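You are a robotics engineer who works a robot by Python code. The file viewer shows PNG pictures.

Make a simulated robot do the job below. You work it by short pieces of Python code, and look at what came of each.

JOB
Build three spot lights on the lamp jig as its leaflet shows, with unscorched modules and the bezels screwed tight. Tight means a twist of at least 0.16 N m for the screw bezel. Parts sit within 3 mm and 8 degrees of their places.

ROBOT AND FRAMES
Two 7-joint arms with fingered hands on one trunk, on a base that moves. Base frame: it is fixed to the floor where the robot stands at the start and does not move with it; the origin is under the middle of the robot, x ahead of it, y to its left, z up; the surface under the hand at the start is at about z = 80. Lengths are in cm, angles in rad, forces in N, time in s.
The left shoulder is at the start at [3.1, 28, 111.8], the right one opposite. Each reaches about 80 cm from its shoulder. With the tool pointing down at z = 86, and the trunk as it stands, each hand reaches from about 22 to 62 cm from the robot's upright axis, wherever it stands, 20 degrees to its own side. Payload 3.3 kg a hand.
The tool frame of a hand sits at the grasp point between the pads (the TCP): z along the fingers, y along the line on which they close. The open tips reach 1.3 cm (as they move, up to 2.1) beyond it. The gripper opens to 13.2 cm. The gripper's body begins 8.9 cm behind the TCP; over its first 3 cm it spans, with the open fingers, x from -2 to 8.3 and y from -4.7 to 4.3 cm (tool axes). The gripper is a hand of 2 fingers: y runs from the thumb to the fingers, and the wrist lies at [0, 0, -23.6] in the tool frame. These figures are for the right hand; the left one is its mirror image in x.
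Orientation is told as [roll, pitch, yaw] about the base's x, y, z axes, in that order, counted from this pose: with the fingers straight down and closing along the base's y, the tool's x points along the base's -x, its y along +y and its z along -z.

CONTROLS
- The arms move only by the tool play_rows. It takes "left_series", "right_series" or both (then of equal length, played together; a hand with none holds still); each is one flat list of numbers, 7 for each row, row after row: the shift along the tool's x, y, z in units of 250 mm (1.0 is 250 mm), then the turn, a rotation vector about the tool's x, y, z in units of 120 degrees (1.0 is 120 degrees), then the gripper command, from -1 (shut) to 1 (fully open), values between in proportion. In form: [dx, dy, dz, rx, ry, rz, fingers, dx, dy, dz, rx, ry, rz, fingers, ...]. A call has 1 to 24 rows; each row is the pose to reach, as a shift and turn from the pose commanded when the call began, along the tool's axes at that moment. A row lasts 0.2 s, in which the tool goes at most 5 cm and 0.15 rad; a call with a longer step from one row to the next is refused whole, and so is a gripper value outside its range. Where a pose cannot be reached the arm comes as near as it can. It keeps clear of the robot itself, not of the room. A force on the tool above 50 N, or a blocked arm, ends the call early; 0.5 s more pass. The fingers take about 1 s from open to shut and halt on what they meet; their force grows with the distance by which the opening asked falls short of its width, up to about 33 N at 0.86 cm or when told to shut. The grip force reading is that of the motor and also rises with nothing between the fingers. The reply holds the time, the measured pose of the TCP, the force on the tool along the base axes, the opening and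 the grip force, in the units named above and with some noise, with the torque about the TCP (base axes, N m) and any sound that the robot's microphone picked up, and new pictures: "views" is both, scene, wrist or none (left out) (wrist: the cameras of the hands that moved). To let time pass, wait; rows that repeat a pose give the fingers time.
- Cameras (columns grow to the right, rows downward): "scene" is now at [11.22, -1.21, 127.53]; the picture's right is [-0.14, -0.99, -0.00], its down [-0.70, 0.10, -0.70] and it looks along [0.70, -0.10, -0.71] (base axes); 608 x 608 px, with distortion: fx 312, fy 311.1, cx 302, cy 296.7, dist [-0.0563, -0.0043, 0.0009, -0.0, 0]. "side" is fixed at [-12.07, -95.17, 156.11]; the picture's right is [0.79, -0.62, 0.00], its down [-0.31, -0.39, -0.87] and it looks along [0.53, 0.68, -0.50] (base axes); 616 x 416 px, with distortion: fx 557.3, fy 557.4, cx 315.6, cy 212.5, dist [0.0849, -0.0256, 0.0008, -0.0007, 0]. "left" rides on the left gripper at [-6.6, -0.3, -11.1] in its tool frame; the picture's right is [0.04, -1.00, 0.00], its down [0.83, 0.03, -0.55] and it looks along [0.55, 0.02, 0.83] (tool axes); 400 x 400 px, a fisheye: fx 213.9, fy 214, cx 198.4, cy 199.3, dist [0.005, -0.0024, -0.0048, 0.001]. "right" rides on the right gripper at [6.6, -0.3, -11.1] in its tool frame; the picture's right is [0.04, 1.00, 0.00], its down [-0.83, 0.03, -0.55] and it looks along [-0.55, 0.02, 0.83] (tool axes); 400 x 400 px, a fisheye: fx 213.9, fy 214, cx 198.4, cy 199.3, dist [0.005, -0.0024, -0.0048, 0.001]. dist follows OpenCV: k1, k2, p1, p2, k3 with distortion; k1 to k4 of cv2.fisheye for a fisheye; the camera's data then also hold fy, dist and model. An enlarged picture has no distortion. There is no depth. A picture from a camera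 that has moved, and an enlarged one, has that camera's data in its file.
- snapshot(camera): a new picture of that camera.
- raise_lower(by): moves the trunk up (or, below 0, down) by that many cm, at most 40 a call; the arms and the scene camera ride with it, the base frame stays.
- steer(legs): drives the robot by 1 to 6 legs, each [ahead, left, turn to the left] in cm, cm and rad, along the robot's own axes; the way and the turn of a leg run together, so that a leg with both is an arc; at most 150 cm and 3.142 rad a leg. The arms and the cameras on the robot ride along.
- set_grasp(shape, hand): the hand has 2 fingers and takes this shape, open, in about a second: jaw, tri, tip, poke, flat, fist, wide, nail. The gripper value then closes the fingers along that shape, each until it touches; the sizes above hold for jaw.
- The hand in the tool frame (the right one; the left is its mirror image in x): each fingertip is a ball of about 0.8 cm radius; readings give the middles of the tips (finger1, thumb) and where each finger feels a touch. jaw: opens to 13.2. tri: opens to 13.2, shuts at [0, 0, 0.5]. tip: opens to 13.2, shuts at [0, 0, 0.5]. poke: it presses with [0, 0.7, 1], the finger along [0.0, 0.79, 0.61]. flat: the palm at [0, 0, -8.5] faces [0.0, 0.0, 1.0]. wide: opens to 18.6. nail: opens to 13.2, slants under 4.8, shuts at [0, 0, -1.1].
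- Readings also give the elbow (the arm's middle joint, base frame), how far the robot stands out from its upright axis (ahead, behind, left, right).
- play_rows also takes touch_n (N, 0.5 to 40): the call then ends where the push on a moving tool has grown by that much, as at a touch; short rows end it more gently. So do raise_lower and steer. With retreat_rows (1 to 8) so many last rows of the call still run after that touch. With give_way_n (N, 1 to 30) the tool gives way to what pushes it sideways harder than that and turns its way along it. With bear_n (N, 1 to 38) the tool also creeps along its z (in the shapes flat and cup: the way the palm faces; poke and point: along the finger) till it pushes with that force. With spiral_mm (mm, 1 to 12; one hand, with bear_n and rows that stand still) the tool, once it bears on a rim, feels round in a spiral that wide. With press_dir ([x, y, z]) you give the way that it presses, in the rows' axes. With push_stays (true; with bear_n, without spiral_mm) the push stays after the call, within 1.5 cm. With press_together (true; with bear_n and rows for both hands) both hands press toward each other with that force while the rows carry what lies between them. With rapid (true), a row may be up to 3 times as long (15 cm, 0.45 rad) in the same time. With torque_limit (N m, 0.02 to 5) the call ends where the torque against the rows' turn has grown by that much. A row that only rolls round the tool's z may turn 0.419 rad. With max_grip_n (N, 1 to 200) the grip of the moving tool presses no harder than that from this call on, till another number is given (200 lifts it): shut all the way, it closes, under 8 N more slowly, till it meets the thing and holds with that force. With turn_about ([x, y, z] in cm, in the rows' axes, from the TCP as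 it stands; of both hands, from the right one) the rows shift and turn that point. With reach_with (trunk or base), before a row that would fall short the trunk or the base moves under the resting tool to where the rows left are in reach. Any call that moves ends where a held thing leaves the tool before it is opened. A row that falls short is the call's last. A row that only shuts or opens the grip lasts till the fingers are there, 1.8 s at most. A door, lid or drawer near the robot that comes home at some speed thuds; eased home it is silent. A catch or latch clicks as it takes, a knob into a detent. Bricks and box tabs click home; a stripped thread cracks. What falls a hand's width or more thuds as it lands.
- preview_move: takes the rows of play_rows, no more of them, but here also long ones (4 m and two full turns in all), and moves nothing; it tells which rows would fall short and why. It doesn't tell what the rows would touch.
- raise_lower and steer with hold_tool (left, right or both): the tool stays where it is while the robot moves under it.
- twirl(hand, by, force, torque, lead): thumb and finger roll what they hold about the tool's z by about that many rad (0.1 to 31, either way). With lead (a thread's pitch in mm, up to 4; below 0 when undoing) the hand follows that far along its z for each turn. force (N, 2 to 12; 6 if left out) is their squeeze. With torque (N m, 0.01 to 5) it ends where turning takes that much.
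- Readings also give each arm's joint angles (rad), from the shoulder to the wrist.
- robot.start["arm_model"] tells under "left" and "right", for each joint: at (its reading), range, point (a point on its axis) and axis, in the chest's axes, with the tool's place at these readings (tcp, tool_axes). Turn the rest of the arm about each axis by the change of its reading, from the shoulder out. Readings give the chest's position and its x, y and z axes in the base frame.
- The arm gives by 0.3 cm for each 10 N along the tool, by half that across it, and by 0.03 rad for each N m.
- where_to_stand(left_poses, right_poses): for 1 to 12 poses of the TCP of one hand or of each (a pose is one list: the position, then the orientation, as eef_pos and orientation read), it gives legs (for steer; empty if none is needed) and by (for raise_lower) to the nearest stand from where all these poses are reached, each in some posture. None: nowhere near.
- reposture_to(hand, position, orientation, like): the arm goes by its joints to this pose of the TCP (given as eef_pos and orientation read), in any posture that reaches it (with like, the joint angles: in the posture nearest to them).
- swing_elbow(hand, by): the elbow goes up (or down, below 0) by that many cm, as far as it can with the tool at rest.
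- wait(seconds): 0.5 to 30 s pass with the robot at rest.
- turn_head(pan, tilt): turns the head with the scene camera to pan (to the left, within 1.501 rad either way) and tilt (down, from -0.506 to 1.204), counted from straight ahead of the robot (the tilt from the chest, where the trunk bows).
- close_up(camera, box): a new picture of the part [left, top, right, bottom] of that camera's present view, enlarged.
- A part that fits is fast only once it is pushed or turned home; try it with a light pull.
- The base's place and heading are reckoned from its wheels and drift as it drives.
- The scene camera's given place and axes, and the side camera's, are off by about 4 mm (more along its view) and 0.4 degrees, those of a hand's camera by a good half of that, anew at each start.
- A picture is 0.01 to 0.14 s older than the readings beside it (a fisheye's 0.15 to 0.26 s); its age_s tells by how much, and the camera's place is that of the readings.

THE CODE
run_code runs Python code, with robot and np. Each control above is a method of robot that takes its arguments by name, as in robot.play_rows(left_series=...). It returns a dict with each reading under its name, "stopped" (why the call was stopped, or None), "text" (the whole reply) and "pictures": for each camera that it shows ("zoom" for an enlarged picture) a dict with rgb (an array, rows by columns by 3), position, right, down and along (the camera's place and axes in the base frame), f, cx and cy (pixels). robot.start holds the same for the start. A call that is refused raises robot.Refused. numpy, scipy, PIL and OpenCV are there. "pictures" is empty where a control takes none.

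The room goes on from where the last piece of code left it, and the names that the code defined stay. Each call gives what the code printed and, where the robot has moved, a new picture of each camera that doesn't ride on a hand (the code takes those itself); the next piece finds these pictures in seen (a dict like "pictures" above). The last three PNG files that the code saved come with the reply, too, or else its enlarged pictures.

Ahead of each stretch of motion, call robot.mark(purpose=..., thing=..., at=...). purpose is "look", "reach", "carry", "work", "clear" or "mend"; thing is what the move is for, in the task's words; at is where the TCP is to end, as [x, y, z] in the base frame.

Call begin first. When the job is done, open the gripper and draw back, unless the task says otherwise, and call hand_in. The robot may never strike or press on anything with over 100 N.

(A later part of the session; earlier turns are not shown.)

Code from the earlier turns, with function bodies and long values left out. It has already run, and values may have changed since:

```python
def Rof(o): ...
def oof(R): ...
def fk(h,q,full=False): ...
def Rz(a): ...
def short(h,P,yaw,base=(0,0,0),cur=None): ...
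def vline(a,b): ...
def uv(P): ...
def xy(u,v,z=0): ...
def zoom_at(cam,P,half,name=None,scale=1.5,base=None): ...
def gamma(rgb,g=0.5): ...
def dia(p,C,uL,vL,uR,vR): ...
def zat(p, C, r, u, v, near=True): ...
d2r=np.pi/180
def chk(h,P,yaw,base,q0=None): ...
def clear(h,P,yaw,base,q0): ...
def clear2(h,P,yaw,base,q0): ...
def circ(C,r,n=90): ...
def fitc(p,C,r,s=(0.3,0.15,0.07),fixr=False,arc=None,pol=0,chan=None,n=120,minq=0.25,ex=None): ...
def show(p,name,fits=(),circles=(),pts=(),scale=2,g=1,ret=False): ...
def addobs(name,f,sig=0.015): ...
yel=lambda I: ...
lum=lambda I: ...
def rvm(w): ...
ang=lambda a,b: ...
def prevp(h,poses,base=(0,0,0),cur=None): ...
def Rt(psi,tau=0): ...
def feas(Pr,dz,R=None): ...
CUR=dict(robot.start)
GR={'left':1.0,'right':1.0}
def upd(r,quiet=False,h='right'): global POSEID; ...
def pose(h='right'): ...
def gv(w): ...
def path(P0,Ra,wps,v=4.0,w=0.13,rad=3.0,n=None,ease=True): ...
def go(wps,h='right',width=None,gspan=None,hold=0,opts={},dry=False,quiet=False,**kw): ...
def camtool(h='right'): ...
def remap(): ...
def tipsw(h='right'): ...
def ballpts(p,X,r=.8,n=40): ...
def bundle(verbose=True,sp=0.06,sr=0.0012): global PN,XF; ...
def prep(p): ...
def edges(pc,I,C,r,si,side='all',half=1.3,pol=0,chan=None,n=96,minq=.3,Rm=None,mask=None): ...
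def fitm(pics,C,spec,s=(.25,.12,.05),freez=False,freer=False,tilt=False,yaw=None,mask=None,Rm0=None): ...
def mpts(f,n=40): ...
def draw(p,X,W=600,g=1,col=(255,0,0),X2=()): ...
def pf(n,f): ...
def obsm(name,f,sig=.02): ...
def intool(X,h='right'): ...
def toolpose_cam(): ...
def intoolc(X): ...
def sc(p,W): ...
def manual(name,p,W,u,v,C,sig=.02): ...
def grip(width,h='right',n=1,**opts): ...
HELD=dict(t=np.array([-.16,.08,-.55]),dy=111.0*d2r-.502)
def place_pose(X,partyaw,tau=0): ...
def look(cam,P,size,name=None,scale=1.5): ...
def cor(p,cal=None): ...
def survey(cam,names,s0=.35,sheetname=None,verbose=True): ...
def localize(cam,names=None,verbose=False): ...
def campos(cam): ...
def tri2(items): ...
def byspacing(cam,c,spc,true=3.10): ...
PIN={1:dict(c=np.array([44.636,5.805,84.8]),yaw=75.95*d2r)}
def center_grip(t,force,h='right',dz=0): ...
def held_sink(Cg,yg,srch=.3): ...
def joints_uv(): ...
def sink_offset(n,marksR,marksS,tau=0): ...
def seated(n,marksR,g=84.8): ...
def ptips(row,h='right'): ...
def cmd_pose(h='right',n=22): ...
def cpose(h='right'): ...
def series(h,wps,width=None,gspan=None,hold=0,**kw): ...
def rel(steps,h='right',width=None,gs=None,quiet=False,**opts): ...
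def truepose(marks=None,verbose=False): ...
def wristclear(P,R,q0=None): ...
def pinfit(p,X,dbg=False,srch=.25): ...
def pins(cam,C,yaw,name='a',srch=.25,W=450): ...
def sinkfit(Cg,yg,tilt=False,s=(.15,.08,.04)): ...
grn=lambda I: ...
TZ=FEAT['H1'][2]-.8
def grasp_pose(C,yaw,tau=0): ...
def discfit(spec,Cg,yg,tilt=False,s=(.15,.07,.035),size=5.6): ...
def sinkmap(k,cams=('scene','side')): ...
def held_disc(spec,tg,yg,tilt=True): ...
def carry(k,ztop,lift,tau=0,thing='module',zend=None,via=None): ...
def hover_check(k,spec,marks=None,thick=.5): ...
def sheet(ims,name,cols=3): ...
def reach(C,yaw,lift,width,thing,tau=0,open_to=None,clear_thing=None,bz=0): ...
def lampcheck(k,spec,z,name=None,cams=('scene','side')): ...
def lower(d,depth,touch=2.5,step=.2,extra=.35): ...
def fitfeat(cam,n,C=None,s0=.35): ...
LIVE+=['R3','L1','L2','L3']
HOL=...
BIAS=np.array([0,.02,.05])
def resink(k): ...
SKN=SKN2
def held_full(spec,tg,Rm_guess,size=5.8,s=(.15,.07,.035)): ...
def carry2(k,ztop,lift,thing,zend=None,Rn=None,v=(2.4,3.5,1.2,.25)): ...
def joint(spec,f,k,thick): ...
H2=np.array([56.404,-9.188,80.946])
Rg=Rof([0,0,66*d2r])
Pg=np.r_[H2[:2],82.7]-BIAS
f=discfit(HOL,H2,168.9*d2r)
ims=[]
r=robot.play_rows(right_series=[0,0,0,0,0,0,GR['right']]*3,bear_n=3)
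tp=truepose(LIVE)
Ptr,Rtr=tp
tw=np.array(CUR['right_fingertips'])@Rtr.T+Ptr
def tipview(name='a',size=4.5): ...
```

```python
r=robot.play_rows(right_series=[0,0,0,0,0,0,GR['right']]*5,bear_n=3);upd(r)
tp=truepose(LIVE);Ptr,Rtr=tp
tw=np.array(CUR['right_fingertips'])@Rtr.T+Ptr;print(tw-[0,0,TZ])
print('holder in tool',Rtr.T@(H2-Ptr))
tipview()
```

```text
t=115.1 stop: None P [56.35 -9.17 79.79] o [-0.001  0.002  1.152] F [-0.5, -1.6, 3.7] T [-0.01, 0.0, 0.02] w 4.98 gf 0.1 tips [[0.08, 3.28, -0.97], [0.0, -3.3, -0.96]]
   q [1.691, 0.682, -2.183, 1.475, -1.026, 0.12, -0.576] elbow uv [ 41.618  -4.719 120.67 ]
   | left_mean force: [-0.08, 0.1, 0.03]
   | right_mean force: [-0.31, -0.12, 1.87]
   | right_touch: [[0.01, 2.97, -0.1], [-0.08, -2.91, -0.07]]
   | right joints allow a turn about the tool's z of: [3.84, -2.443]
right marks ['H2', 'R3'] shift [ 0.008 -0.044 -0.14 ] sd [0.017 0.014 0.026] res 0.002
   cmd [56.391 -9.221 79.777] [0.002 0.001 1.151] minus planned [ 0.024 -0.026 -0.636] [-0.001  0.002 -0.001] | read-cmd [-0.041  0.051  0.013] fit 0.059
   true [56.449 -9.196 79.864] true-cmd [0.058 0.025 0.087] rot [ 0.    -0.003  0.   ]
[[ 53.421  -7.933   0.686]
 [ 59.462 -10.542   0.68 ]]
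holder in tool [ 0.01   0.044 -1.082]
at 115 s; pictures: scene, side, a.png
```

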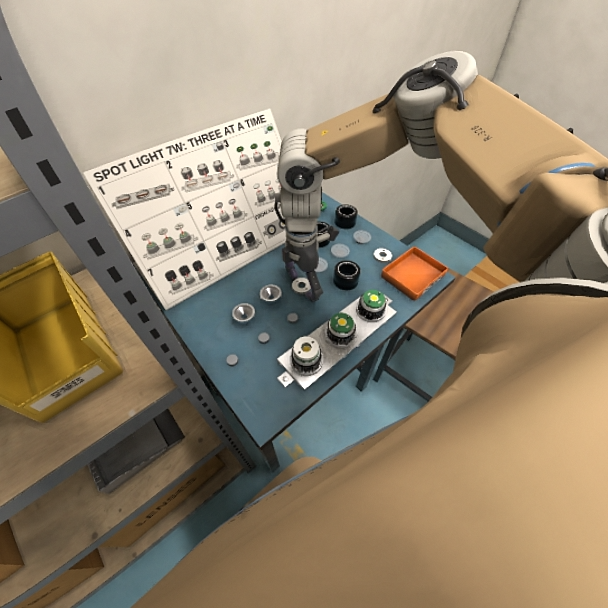

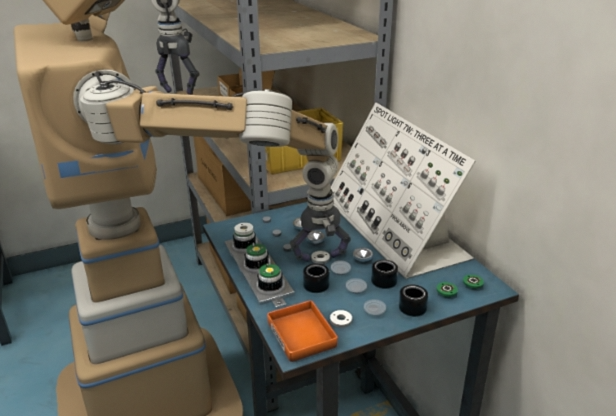

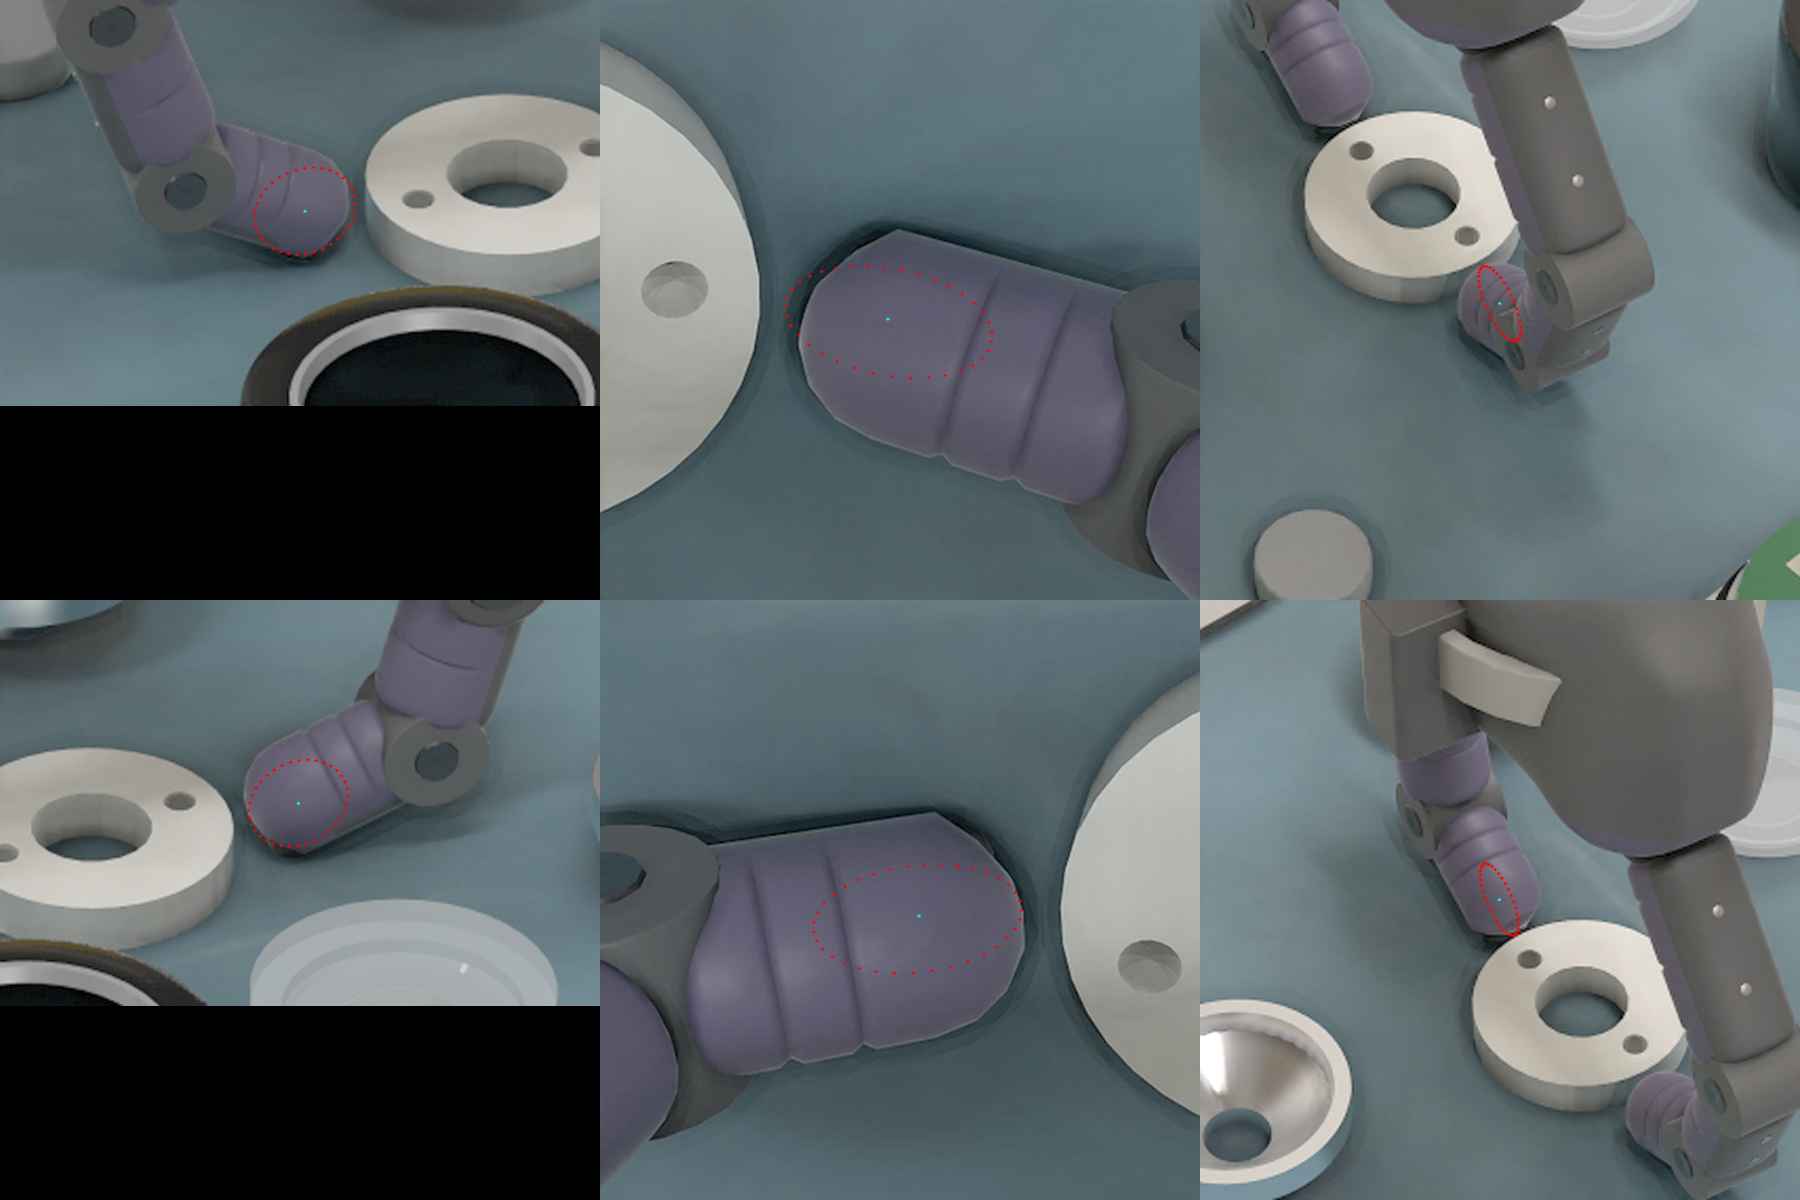

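```python
robot.mark(purpose='reach',thing='holder',at=[56.39,-9.22,79.8])
r=robot.play_rows(right_series=[0,0,0,0,0,0,-1],bear_n=3,max_grip_n=5);GR['right']=-1;upd(r)
tp=truepose([m for m in LIVE if m!='H2']);Ptr,Rtr=tp if tp else toolpose_cam()
tw=np.array(CUR['right_fingertips'])@Rtr.T+Ptr;print(tw-[0,0,TZ])
f=held_full(HOL,[0,0,-1.08],Rz(168.9*d2r))
tipview()
```

```text
t=115.8 stop: None P [56.37 -9.29 79.77] o [0.001 0.002 1.152] F [0.8, 0.0, 0.4] T [-0.01, 0.01, -0.02] w 3.95 gf 4.7 tips [[0.0, 2.87, -0.97], [-0.02, -2.77, -1.13]]
   q [1.689, 0.682, -2.183, 1.475, -1.026, 0.12, -0.576] elbow uv [ 41.398  -4.699 120.53 ]
   | right_touch: [[0.0, 2.3, -0.94], [-0.01, -2.06, -1.08]]
   | right joints allow a turn about the tool's z of: [3.84, -2.443]
right marks ['R1', 'R2', 'R3', 'L1'] shift [-0.043  0.038 -0.049] sd [0.014 0.014 0.016] res 0.011
   cmd [56.378 -9.208 79.813] [ 0.002 -0.     1.151] minus planned [ 0.011 -0.012 -0.6  ] [-0.001  0.001 -0.   ] | read-cmd [-0.008 -0.082 -0.043] fit 0.051
   true [56.47  -9.171 79.754] true-cmd [ 0.092  0.036 -0.06 ] rot [-0.001 -0.003  0.003]
[[ 53.844  -8.009   0.574]
 [ 59.009 -10.275   0.742]]
held [56.397 -9.196 80.94 ] yaw 168.8 tilt [-0.264 -0.069] r [2.199 2.199 0.249 0.249 0.934] rms 0.006 frac 0.85
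held t [ 0.034  0.109 -1.137] normal [-0.004  0.002 -1.   ]
at 116 s; pictures: scene, side, a.png
```

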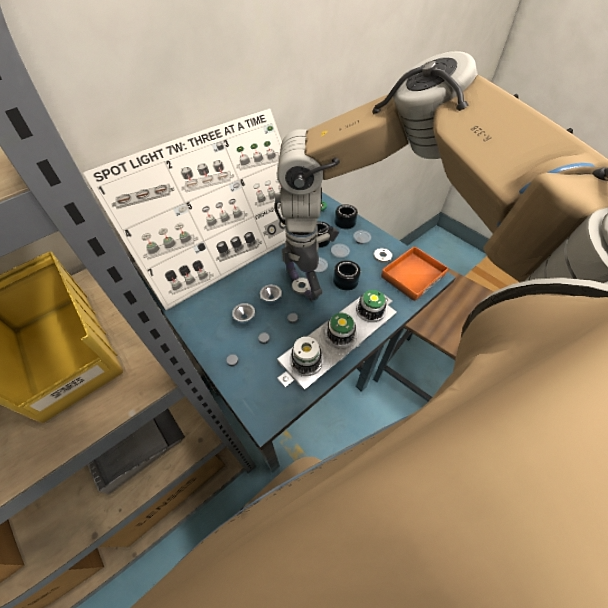

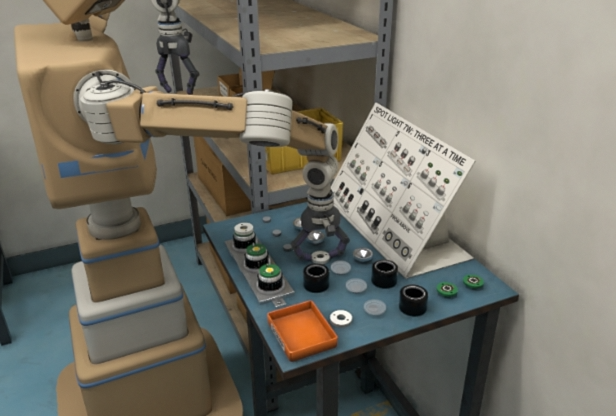

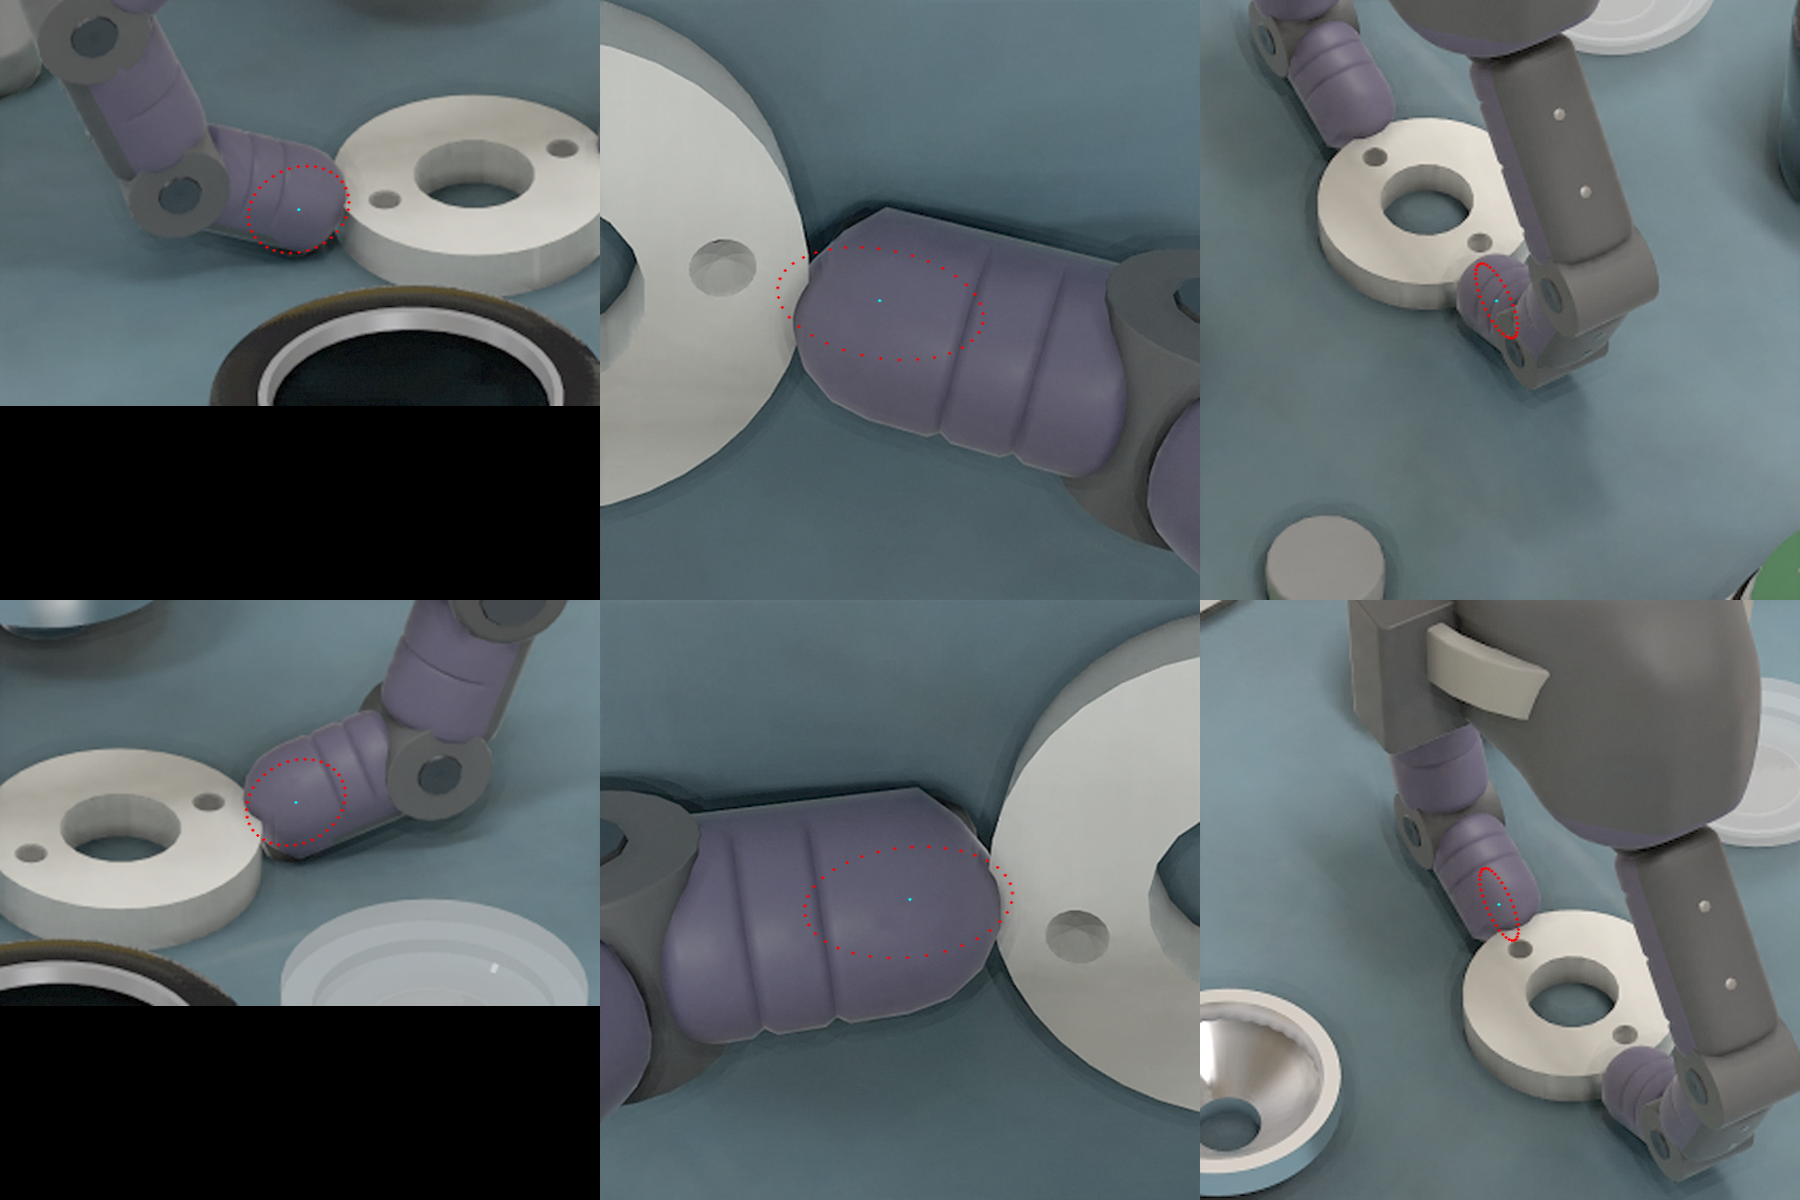

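```python
LIVE.remove('H2')
Rn=Rz(PIN[2]['yaw'])@HELD['Q'].T
print(oof(Rn), oof(Rz(PIN[2]['yaw']+np.pi)@HELD['Q'].T))
robot.mark(purpose='carry',thing='holder',at=[42.5,-2.95,85.1])
t0=HELD['t'].copy()
rel([[0,0,.3],[0,0,.8]])
P,R=toolpose_cam();f=held_full(HOL,t0,R@HELD['Q']);print('slide',HELD['t']-t0)
tp=(P,R);Ptr,Rtr=tp;tw=np.array(CUR['right_fingertips'])@Rtr.T+Ptr
tipview()
```

```text
[ 0.002 -0.004 -0.448] [ 0.002 -0.004  2.693]
t=116.6 stop: None P [56.4  -9.14 80.72] o [-0.001  0.002  1.152] F [-0.8, 0.2, 0.1] T [0.0, -0.01, 0.02] w 3.99 gf 4.4 tips [[0.02, 2.89, -1.15], [0.02, -2.68, -1.08]]
   q [1.709, 0.693, -2.178, 1.496, -1.042, 0.122, -0.569] elbow uv [ 41.464  -4.889 120.77 ]
   | right_touch: [[-0.04, 2.3, -0.98], [0.15, -2.1, -1.04]]
   | right joints allow a turn about the tool's z of: [3.665, -2.443]
held [56.204 -9.156 81.877] yaw 168.1 tilt [-0.501 -0.729] r [2.199 2.199 0.249 0.249 0.934] rms 0.007 frac 0.75
held t [ 0.055  0.131 -1.222] normal [-0.004  0.015 -1.   ]
slide [ 0.021  0.022 -0.085]
at 117 s; pictures: scene, side, a.png
```

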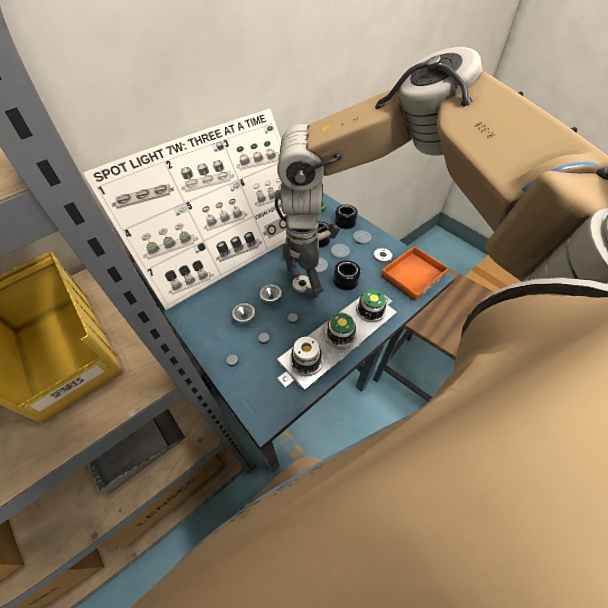

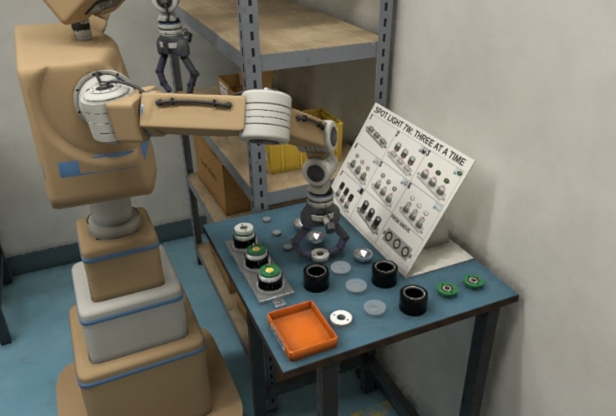

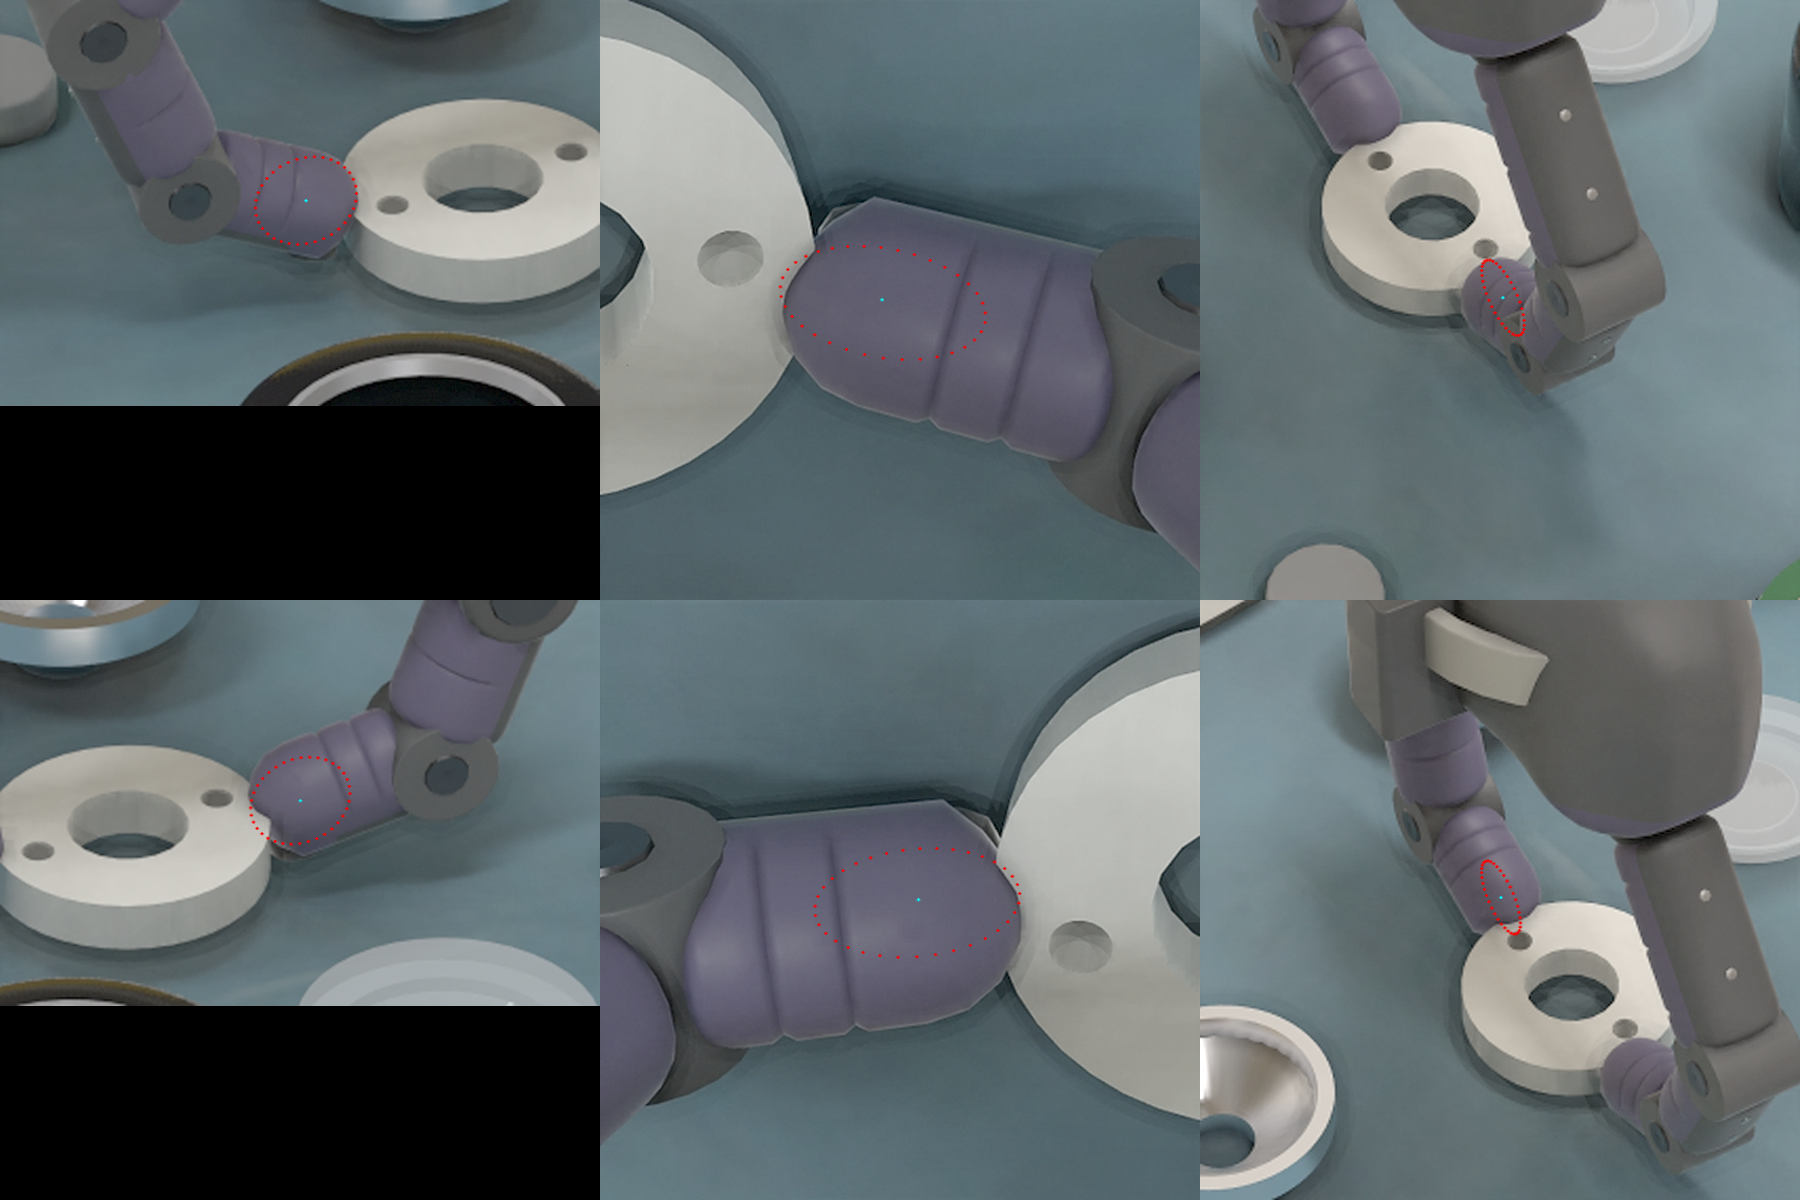

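```python
Rn=Rof([0,0,oof(Rz(PIN[2]['yaw'])@HELD['Q'].T)[2]])
r=carry2(2,87.25,88.0,'holder',zend=85.05,Rn=Rn,v=(2.4,3.0,1.2,.25))
f,g,Cb=hover_check(2,HOL,thick=.8)
```

```text
cmd [56.371 -9.191 80.623] [ 0.003 -0.001  1.15 ] minus planned [-0.007  0.017  0.01 ] [ 0.002  0.001 -0.001] | read-cmd [0.029 0.051 0.097] fit 0.068
t=120.7 stop: None P [42.49 -3.11 85.93] o [ 0.002  0.003 -0.439] F [0.1, -0.3, 0.3] T [-0.01, 0.01, 0.0] w 3.99 gf 4.8 tips [[0.02, 2.89, -1.15], [0.02, -2.68, -1.08]]
   q [1.852, 0.976, -2.098, 2.325, -1.243, -0.105, 1.503] elbow uv [ 35.185 -10.724 123.41 ]
   | right_touch: [[-0.01, 2.21, -1.0], [0.0, -2.07, -1.14]]
   | right joints allow a turn about the tool's z of: [1.396, -4.538]
right marks ['H3', 'R2'] shift [ 0.157 -0.013  0.095] sd [0.026 0.022 0.024] res 0.003
   cmd [42.501 -3.146 85.933] [-0.001 -0.001 -0.439] minus planned [ 0.006 -0.031 -0.045] [-0.002 -0.001  0.001] | read-cmd [-0.011  0.036 -0.003] fit 0.056
   true [42.503 -3.178 86.089] true-cmd [ 0.002 -0.032  0.156] rot [0.003 0.003 0.001]
disc [42.508 -3.029 87.324] yaw 77.0 tilt [-0.825  0.959] r [2.199 2.199 0.249 0.249 0.934] rms 0.007 frac 0.96
sink [42.503 -2.943 84.949] yaw 0.0 tilt [0. 0.] r [2.42  2.735] rms 0.007 frac 1.00
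in tool [ 0.062  0.137 -1.235] | map-part [0.007 0.089] seen-part [0.009 0.098] dyaw 0.0 gap to tips 0.36
at 121 s; pictures: scene, side, a.png
```

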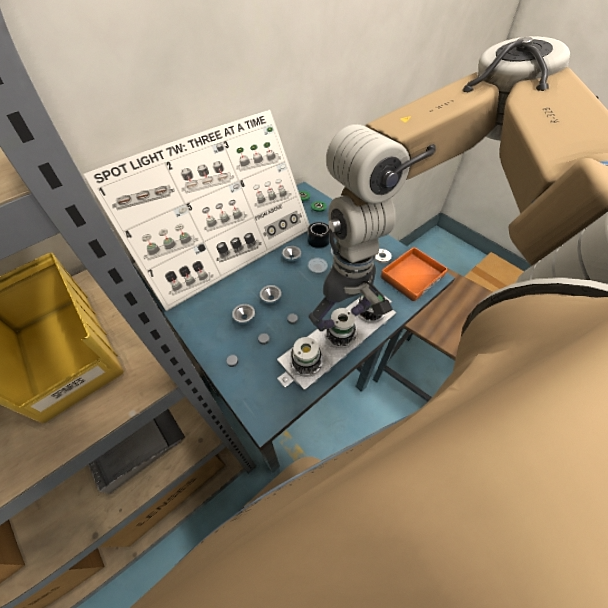

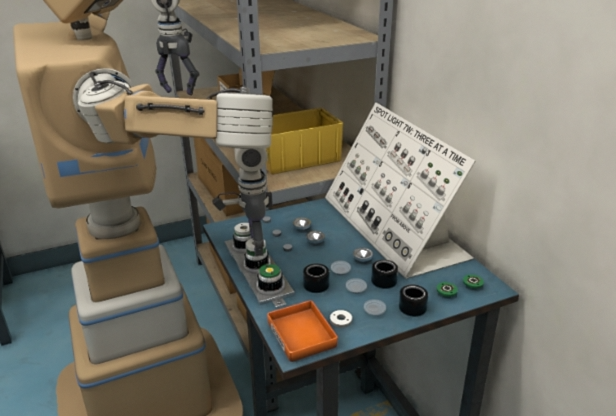

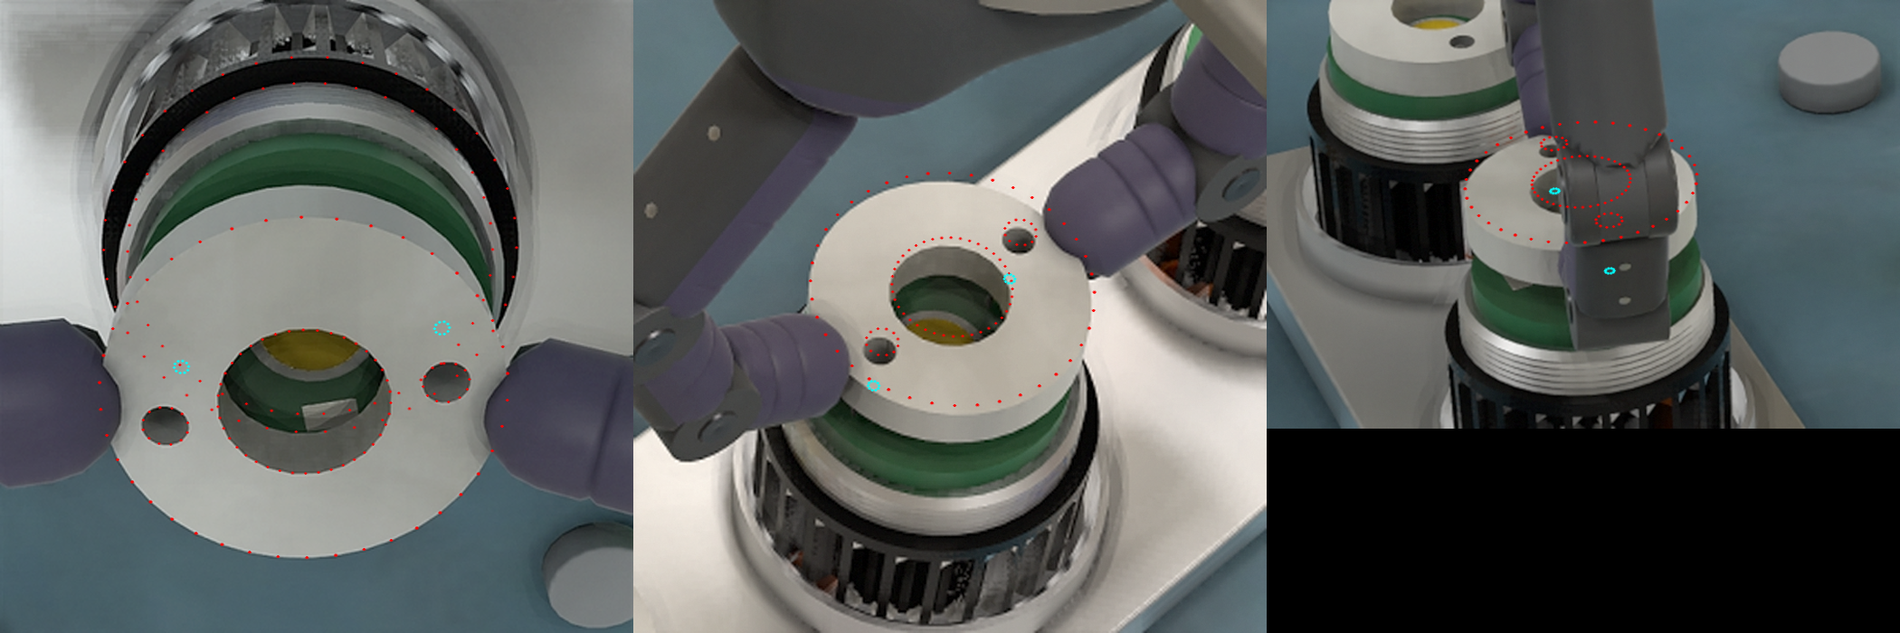

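```python
j,d=joint(HOL,f,2,.8)
ps=[look('scene',f['C'],7),look('side',f['C'],7)]
j2=fitm(ps,f['C']-[0,0,.2],HOL,s=(.12,.05),freez=True,tilt=True,yaw=f['yaw']);pf('scene+side',j2)
j3=fitm(ps[:1],f['C']-[0,0,.2],HOL,s=(.12,.05),freez=True,tilt=True,yaw=f['yaw']);pf('scene',j3)
for c in('scene','side','right'):
    g=fitm([look(c,PIN[2]['c'],7.5)],PIN[2]['c'],SKN,s=(.12,.05));pf(c+' sink',g)
g=fitm([look('right',PIN[2]['c'],7.5)],PIN[2]['c'],SKN,s=(.12,.05),freez=True);pf('right sink freez',g)
sheet([draw(p,mpts(j2),630,.8) for p in [f['pics'][0]]+ps],'a',3)
```

```text
scene marks ['H3', 'B2', 'R1', 'R2', 'R3', 'L1'] shift [ 0.005  0.004 -0.009] sd [0.047 0.045 0.042] res 0.010
joint [42.531 -3.04  87.282] yaw 77.0 tilt [-0.915  0.548] r [2.199 2.199 0.249 0.249 0.934] rms 0.009 frac 0.42
   map-part [-0.023  0.101]
scene+side [42.5   -2.99  87.127] yaw 77.0 tilt [-1.041  0.421] r [2.199 2.199 0.249 0.249 0.934] rms 0.007 frac 0.63
scene [42.479 -2.934 87.213] yaw 76.8 tilt [-1.056  0.856] r [2.199 2.199 0.249 0.249 0.934] rms 0.005 frac 0.87
scene sink [42.509 -2.982 84.949] yaw 0.0 tilt [0. 0.] r [2.42  2.735] rms 0.014 frac 0.89
side sink [42.513 -2.916 84.949] yaw 0.0 tilt [0. 0.] r [2.42  2.735] rms 0.010 frac 0.60
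right sink [42.502 -2.944 84.949] yaw 0.0 tilt [0. 0.] r [2.42  2.735] rms 0.007 frac 1.00
right sink freez [42.488 -2.938 85.006] yaw 0.0 tilt [0. 0.] r [2.42  2.735] rms 0.006 frac 1.00
at 121 s; pictures: a.png
```

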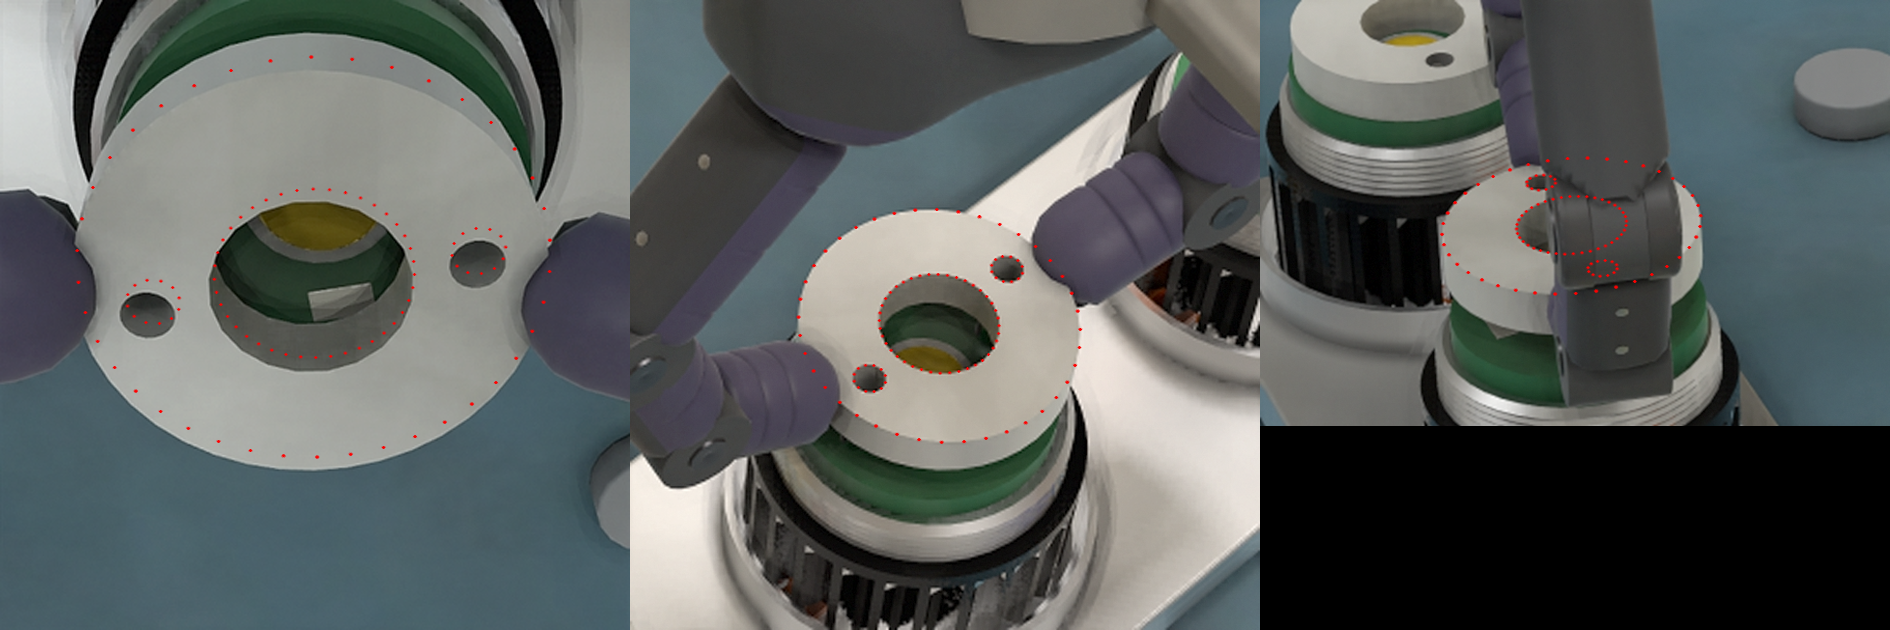

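```python
r=lower([0.005,0.06],.88,touch=2.5)
ims=lampcheck(2,HOL,86.3,cams=('scene','side'))
P,R=toolpose_cam();f=held_full(HOL,HELD['t'],R@HELD['Q'])
sheet(ims+[draw(f['pics'][0],mpts(f),600,.8)],'a',3)
```

```text
t=122.8 stop: stopped in row 7 (right hand): the force on the tool changed by as much as was asked; the commanded pose now lies on the row's line, as far along as the tool got P [42.54 -3.09 85.03] o [-0.003 -0.004 -0.438] F [1.0, 0.3, 0.7] T [0.03, -0.02, -0.03] w 4.0 gf 4.8 tips [[0.02, 2.89, -1.15], [0.02, -2.68, -1.08]]
   q [1.817, 0.967, -2.103, 2.314, -1.227, -0.143, 1.499] elbow uv [ 36.019 -10.381 122.87 ]
   | right_touch: [[0.03, 2.31, -1.05], [-0.02, -2.2, -1.05]]
   | right joints allow a turn about the tool's z of: [1.396, -4.538]
   | stopped in row 7 (right hand): the force on the tool changed by as much as was asked; the commanded pose now lies on the row's line, as far along as the tool got
lamp2 [42.497 -2.937 86.245] yaw 76.8 tilt [-0.134  0.04 ] r [2.199 2.199 0.249 0.249 0.934] rms 0.007 frac 0.61
    off [-0.005  0.015 -0.055]
held [42.401 -2.949 86.289] yaw 77.1 tilt [0.129 0.403] r [2.199 2.199 0.249 0.249 0.934] rms 0.007 frac 0.97
held t [ 0.063  0.135 -1.294] normal [-0.011 -0.001 -1.   ]
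at 123 s; pictures: scene, side, a.png
```

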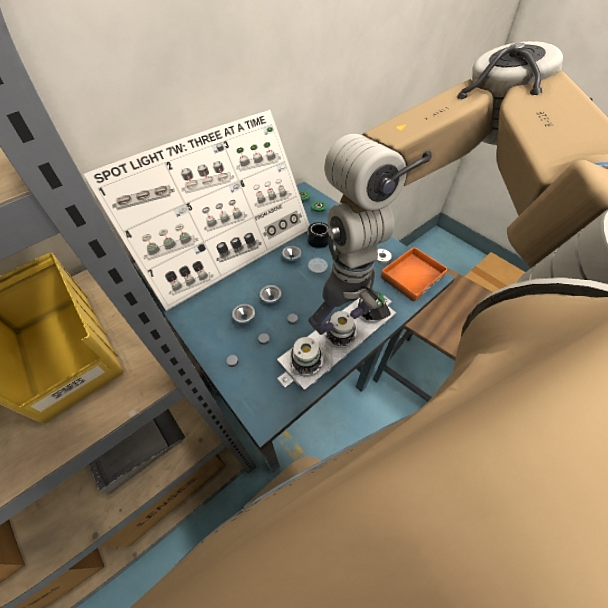

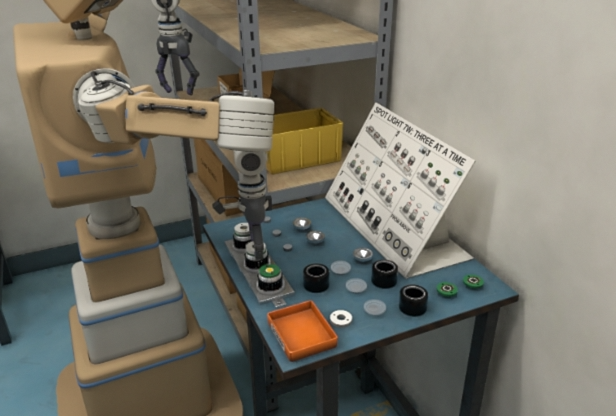

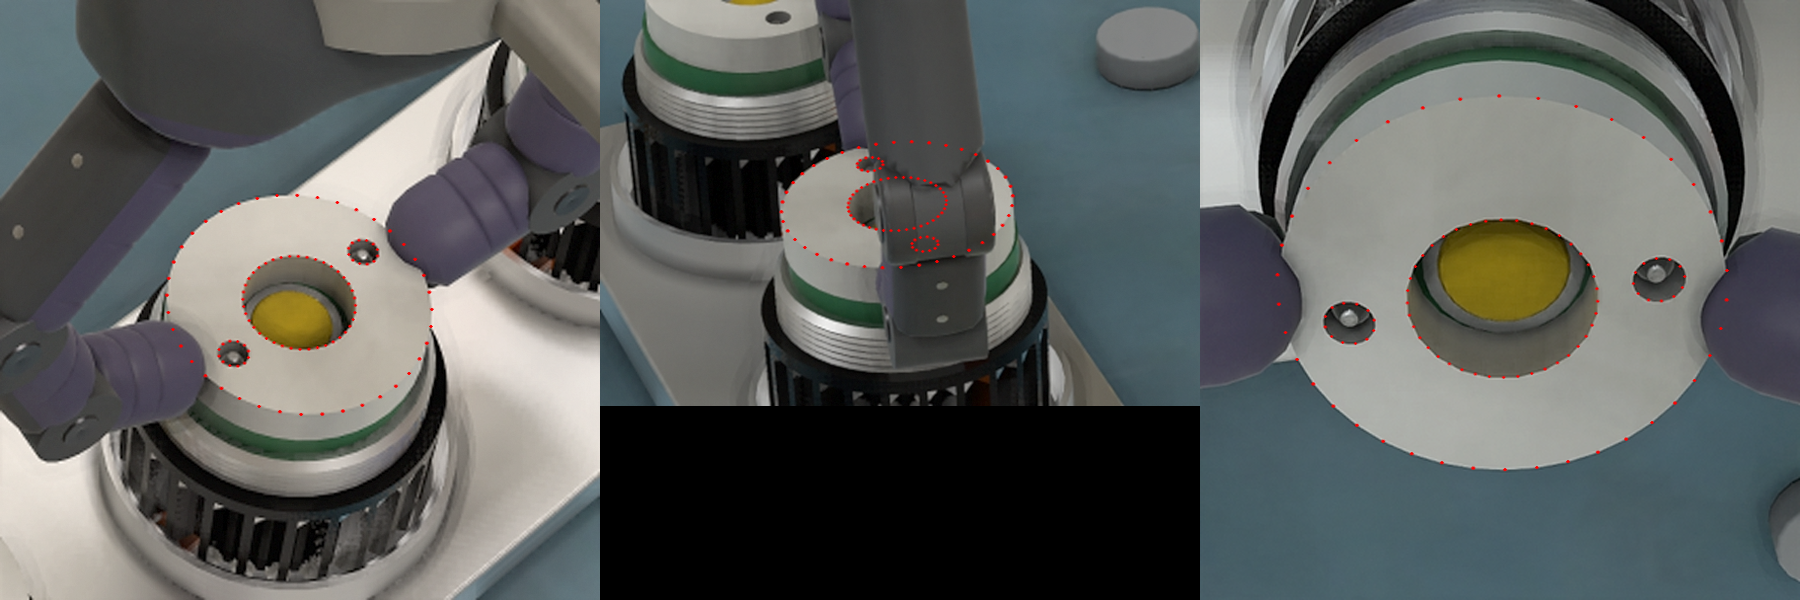

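```python
H3=np.array([45.897,-29.04,80.946])
P,R=cpose();Rg=Rof([0,0,-6*d2r])
Pg=np.r_[H3[:2],80.15]-BIAS+[0,0,.05]
print(prevp('right',[(np.r_[P[:2],88.0],R),(np.r_[Pg[:2],87],Rg),(Pg-[0,0,.5],Rg)],cur=CUR))
robot.mark(purpose='clear',thing='holder',at=[float(P[0]),float(P[1]),88.0])
grip(5.2)
robot.mark(purpose='reach',thing='holder',at=[float(Pg[0]),float(Pg[1]),79.8])
go([(np.r_[P[:2],88.3],R),(np.r_[Pg[:2],88.0],Rg),(Pg+[0,0,1.3],Rg),(Pg,Rg)],v=[2.0,3.5,2,.45],rad=[1.6,4,0])
tp=truepose(LIVE);Ptr,Rtr=tp
f=discfit(HOL,H3,111.2*d2r)
print('in tool',Rtr.T@(f['C']-Ptr))
tw=np.array(CUR['right_fingertips'])@Rtr.T+Ptr;print(tw-[0,0,TZ])
ims=lampcheck(2,HOL,86.25)
ims+=[draw(look('right',H3+[0,0,.5],13),mpts(f),600),draw(look('side',H3+[0,0,1.5],15),mpts(f),600,X2=tw),draw(look('scene',H3+[0,0,1.5],15),mpts(f),600,X2=tw)]
sheet(ims,'a',3)
```

```text
cmd [42.502 -3.069 84.953] [-0.003 -0.    -0.438] minus planned [-0.005  0.017  0.221] [-0.001  0.002  0.001] | read-cmd [ 0.038 -0.021  0.077] fit 0.063
every row is in reach
t=123.8 stop: None P [42.54 -3.1  85.01] o [-0.003 -0.004 -0.438] F [0.0, -0.4, -0.4] T [0.02, 0.01, -0.03] w 5.12 gf 0.0 tips [[0.03, 3.36, -0.76], [0.04, -3.41, -0.96]]
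   q [1.817, 0.967, -2.103, 2.314, -1.227, -0.145, 1.499] elbow uv [ 36.019 -10.381 122.87 ]
   | left_mean force: [0.24, -0.17, 0.01]
   | right_mean force: [0.08, -0.04, 0.58]
   | right joints allow a turn about the tool's z of: [1.396, -4.538]
   cmd [42.499 -3.075 84.94 ] [-0.002 -0.002 -0.438] minus planned [-0.007  0.011  0.207] [-0.001 -0.     0.001] | read-cmd [ 0.041 -0.025  0.07 ] fit 0.061
t=127.6 stop: None P [ 45.86 -29.13  79.98] o [ 0.002  0.005 -0.106] F [-0.9, 0.7, 0.6] T [0.05, -0.02, -0.01] w 5.06 gf 0.0 tips [[0.03, 3.36, -0.76], [0.04, -3.41, -0.96]]
   q [1.632, 1.087, -2.133, 1.129, -1.094, 0.234, -0.03] elbow uv [ 32.911 -12.695 118.75 ]
   | right joints allow a turn about the tool's z of: [3.316, -3.142]
right marks ['H3', 'B1'] shift [ 0.106  0.068 -0.024] sd [0.017 0.014 0.024] res 0.003
   cmd [ 45.899 -29.059  80.144] [ 0.002 -0.001 -0.106] minus planned [ 0.002  0.001 -0.006] [ 0.002 -0.001 -0.001] | read-cmd [-0.039 -0.071 -0.164] fit 0.060
   true [ 45.859 -29.077  80.054] true-cmd [-0.04  -0.018 -0.089] rot [-0.001  0.003  0.   ]
disc [ 45.884 -29.034  80.973] yaw 111.3 tilt [0. 0.] r [2.199 2.199 0.249 0.249 0.934] rms 0.007 frac 1.00
in tool [-0.019  0.046 -0.919]
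[[ 46.184 -25.733   0.672]
 [ 45.462 -32.465   0.865]]
lamp2 [42.497 -2.941 86.241] yaw 76.9 tilt [0.075 0.002] r [2.199 2.199 0.249 0.249 0.934] rms 0.007 frac 0.94
    off [-0.004  0.011 -0.009]
at 128 s; pictures: scene, side, a.png
```

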